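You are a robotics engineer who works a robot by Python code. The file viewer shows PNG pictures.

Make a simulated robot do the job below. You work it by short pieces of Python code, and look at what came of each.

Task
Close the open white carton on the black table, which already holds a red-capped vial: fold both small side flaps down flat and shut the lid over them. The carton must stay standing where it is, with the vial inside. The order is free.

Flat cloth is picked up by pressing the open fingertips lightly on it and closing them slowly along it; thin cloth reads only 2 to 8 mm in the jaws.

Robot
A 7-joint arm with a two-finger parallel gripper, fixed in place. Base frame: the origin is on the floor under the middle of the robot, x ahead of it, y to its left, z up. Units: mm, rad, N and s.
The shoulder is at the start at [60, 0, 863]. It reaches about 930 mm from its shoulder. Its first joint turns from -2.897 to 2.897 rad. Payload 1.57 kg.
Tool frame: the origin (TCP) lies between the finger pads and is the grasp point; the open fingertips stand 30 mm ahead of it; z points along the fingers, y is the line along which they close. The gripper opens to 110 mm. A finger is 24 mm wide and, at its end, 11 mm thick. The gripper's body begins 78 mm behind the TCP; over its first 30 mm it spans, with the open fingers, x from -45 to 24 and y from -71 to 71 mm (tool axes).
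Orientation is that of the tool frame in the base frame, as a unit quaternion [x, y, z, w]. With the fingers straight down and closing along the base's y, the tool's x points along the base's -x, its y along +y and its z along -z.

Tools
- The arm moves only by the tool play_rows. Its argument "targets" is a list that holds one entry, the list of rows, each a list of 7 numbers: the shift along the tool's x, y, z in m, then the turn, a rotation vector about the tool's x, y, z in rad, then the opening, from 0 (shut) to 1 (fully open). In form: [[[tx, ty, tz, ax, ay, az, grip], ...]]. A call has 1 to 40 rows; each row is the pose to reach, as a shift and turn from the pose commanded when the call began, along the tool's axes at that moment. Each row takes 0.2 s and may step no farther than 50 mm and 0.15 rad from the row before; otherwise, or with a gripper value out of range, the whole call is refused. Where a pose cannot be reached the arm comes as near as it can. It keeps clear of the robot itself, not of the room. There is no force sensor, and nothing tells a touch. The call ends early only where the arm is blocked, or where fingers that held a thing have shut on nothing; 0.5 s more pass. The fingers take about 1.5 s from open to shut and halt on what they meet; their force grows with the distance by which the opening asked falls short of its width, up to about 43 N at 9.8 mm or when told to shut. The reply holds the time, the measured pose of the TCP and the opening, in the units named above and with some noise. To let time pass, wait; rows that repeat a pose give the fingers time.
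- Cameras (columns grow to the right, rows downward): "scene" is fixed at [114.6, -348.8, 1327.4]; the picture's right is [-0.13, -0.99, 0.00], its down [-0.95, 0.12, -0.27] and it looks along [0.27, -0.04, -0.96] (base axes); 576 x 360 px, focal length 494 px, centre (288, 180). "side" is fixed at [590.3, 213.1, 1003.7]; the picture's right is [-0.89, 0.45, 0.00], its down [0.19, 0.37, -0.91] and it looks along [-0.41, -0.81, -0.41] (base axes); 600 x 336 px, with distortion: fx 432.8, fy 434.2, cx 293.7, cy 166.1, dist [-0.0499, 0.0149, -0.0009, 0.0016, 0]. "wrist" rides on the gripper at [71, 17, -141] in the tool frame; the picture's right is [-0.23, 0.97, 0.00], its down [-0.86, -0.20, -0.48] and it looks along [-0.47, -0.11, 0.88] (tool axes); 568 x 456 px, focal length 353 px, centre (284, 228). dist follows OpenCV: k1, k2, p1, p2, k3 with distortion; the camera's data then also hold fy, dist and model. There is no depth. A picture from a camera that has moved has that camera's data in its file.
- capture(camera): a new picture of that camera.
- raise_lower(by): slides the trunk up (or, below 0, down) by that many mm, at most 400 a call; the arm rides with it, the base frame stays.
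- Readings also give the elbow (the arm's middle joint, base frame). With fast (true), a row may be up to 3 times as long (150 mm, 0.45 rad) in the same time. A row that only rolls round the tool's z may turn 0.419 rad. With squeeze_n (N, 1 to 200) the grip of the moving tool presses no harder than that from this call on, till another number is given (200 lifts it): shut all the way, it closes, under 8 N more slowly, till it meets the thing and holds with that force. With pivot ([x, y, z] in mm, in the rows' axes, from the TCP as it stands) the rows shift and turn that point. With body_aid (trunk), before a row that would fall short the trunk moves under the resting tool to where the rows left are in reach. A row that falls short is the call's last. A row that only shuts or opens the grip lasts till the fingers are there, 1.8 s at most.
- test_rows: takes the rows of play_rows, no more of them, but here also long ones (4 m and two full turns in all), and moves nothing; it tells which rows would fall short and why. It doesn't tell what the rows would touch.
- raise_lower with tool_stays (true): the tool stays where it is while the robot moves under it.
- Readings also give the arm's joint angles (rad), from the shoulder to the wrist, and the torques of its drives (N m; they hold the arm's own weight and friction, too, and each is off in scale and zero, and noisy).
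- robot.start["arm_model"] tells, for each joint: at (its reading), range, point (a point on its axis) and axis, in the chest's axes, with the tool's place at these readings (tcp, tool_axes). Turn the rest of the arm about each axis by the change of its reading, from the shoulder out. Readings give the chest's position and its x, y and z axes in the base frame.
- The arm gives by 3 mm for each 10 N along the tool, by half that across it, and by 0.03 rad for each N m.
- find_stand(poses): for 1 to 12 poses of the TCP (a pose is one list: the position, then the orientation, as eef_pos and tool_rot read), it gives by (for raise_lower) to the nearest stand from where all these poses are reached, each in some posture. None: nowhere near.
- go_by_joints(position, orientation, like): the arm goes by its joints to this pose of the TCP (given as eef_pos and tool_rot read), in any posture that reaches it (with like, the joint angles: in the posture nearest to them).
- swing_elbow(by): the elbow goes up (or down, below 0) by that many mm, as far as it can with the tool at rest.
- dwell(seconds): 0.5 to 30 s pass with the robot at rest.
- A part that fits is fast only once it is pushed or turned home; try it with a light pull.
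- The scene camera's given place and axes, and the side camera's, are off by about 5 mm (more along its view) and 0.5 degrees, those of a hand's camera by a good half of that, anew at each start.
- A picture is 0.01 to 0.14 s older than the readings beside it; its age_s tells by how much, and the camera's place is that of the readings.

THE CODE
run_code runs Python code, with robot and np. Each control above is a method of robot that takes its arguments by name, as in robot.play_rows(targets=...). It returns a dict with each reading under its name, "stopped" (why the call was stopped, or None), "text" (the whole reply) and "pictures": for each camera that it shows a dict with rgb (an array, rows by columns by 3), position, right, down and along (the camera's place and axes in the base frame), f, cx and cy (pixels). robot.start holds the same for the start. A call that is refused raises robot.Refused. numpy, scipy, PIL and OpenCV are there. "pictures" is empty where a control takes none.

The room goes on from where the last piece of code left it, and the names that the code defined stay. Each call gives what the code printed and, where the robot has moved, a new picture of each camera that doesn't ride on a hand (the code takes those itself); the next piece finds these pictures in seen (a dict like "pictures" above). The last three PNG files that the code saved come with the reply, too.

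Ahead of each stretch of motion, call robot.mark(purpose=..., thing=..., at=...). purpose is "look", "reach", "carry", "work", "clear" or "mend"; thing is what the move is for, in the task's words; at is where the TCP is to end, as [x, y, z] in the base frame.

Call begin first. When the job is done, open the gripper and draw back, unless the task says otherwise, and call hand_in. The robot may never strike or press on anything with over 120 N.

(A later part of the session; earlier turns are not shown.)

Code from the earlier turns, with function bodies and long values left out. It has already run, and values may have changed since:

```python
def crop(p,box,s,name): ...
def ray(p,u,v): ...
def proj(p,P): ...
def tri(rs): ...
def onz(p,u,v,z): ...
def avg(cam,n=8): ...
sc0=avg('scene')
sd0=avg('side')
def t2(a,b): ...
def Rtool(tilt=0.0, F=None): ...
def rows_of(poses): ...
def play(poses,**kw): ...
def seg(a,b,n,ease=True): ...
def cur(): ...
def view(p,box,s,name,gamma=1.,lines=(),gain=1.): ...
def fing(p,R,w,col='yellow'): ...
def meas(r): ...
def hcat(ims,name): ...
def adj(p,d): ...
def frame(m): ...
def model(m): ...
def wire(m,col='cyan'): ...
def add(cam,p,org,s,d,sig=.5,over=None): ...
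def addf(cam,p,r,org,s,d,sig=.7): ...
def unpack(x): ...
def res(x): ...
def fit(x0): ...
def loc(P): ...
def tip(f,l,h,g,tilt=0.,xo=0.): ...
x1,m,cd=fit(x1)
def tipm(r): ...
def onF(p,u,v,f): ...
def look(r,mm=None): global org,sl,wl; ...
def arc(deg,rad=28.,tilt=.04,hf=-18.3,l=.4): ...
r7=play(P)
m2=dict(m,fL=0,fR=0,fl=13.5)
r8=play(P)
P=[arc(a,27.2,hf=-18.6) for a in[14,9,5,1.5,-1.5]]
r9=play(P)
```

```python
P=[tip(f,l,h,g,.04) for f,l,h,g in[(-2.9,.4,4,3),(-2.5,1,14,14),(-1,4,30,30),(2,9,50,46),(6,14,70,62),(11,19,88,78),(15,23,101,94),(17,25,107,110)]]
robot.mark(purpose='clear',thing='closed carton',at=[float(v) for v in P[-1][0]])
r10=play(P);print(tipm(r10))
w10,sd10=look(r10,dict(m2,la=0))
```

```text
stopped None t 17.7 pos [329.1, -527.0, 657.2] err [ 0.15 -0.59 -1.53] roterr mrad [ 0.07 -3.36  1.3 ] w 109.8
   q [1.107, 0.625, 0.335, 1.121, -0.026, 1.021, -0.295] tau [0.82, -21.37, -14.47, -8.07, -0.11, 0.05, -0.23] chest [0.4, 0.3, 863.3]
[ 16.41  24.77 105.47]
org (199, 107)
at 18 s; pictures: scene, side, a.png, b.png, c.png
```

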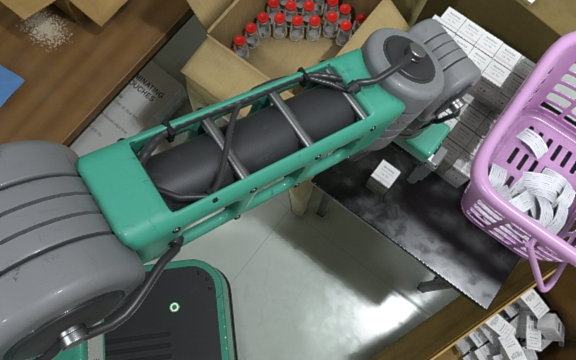

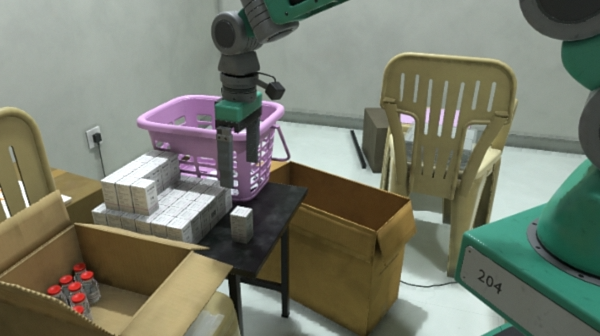

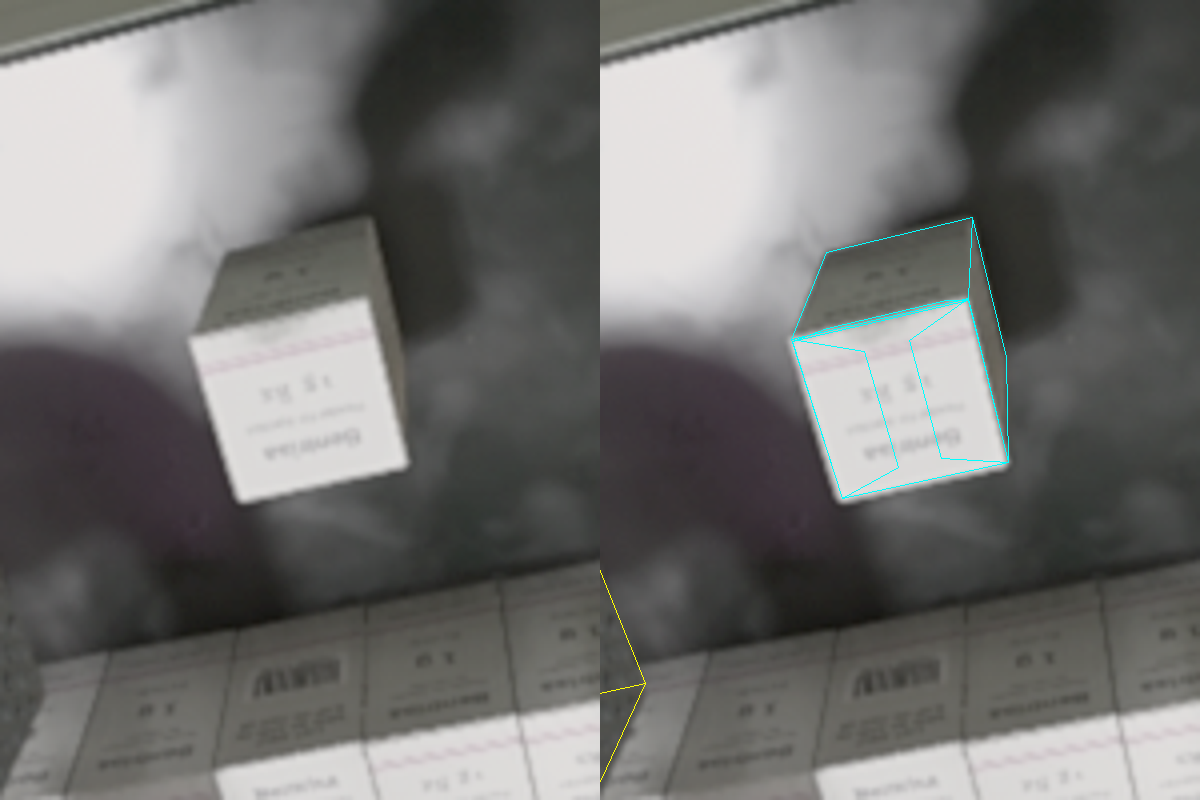

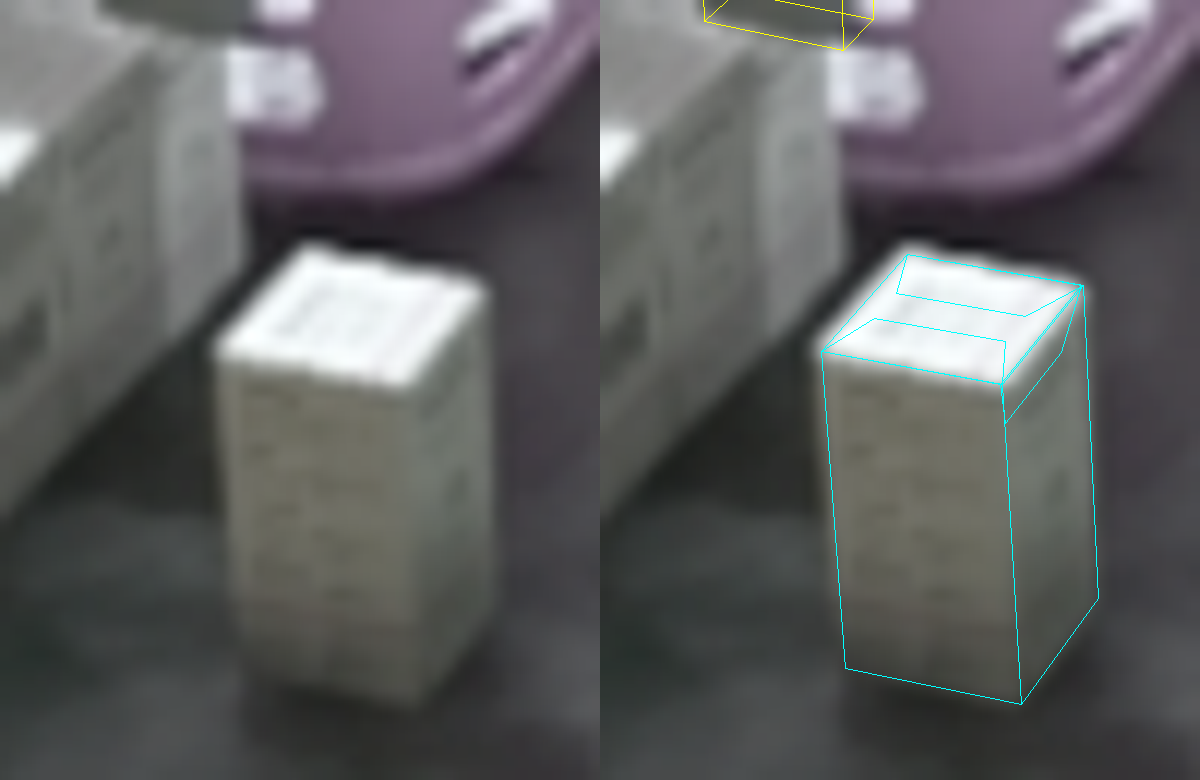

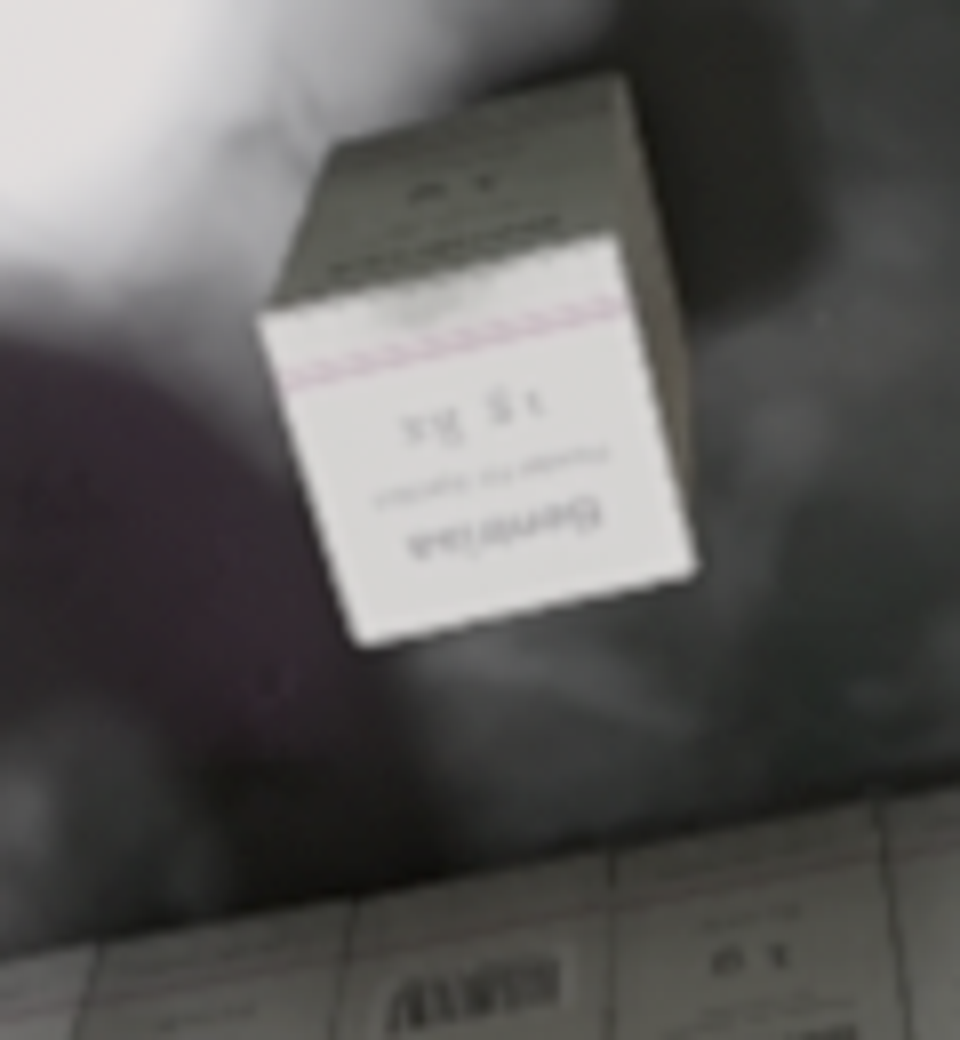

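```python
r11=robot.dwell(seconds=3)
w11=avg('wrist');sd11=avg('side');sc11=avg('scene')
hcat([view(p,(220,105,300,200),7,None,.7) for p in(w10,w11)],'a.png')
hcat([view(p,(222,190,262,250),10,None,.7) for p in(sd0,sd10,sd11)],'b.png')
hcat([view(p,(300,0,576,360),2,None,.8) for p in(sc0,sc11)],'c.png')
```

```text
at 21 s; pictures: scene, side, a.png, b.png, c.png
```

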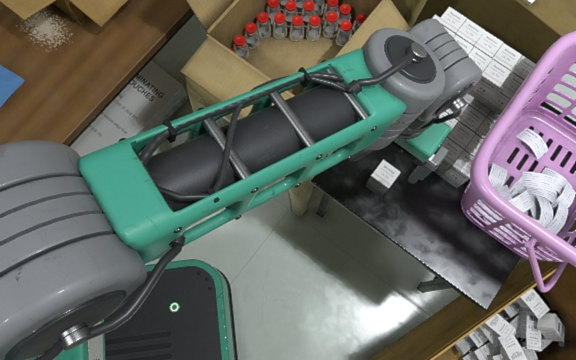

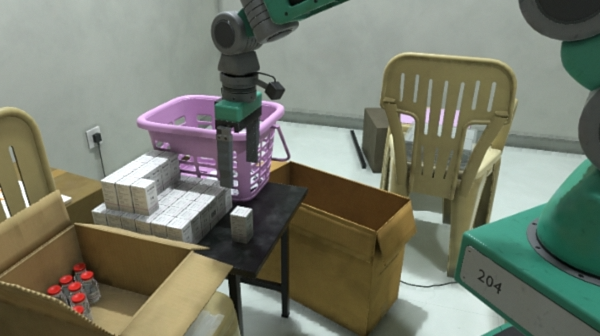

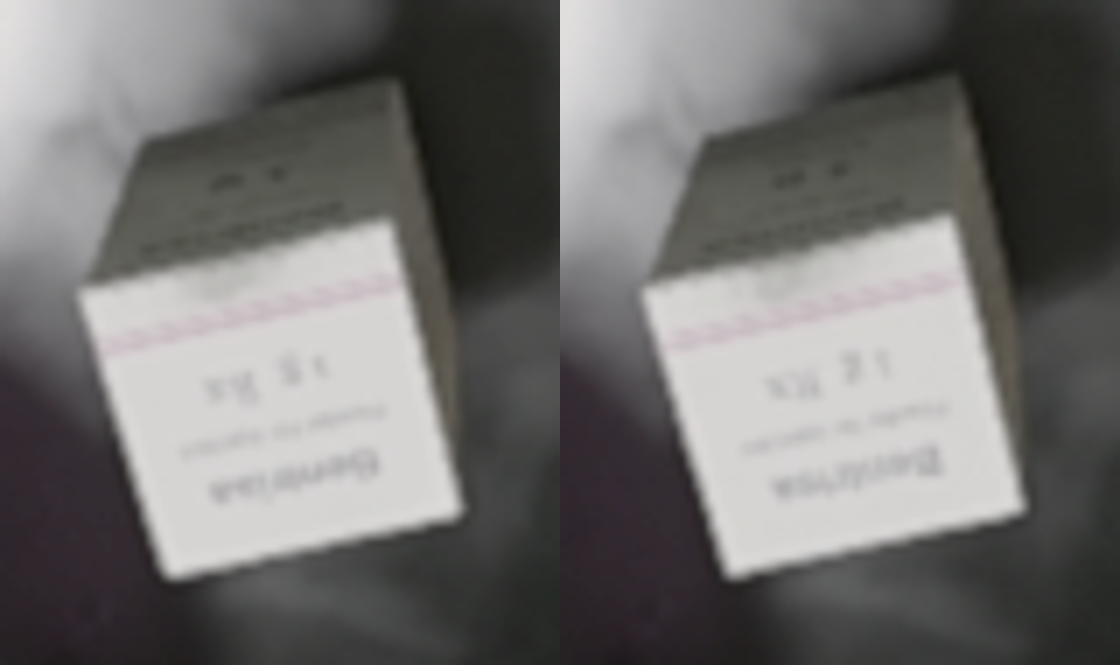

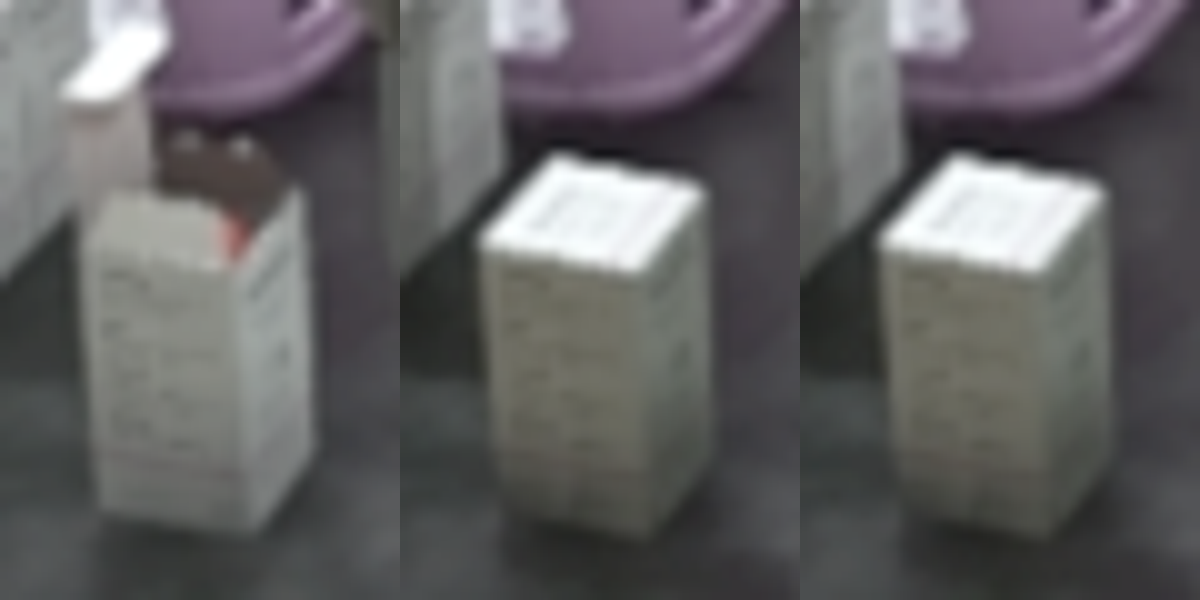

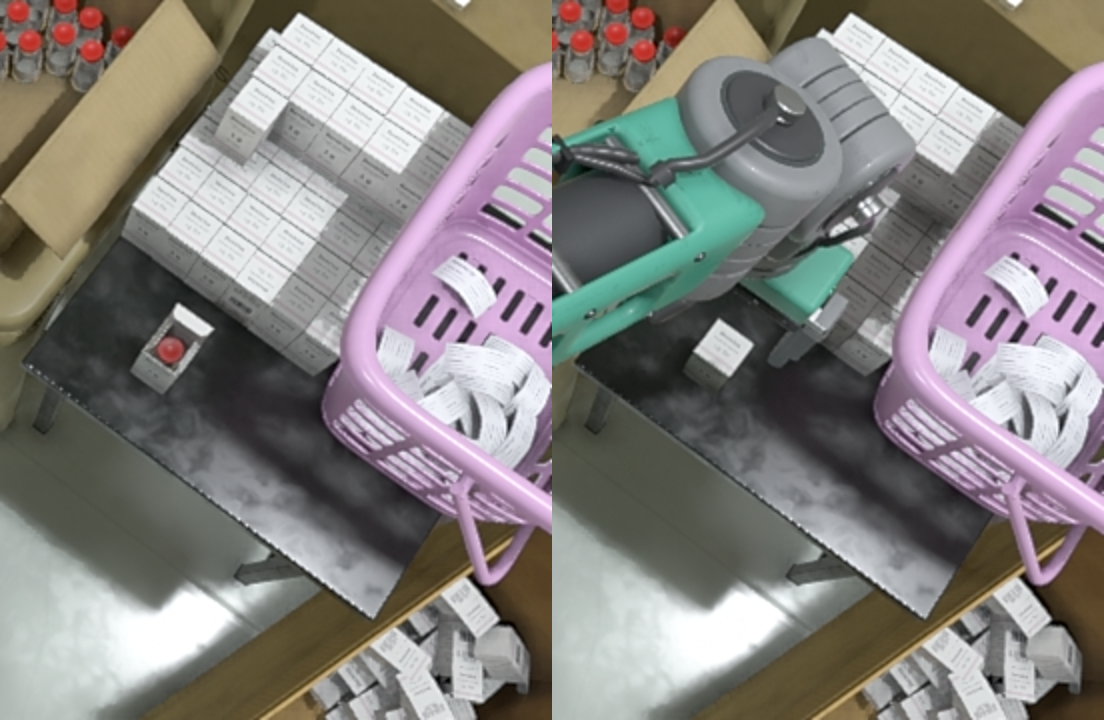

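Request:
hand_in()

```text
Handed in.
```

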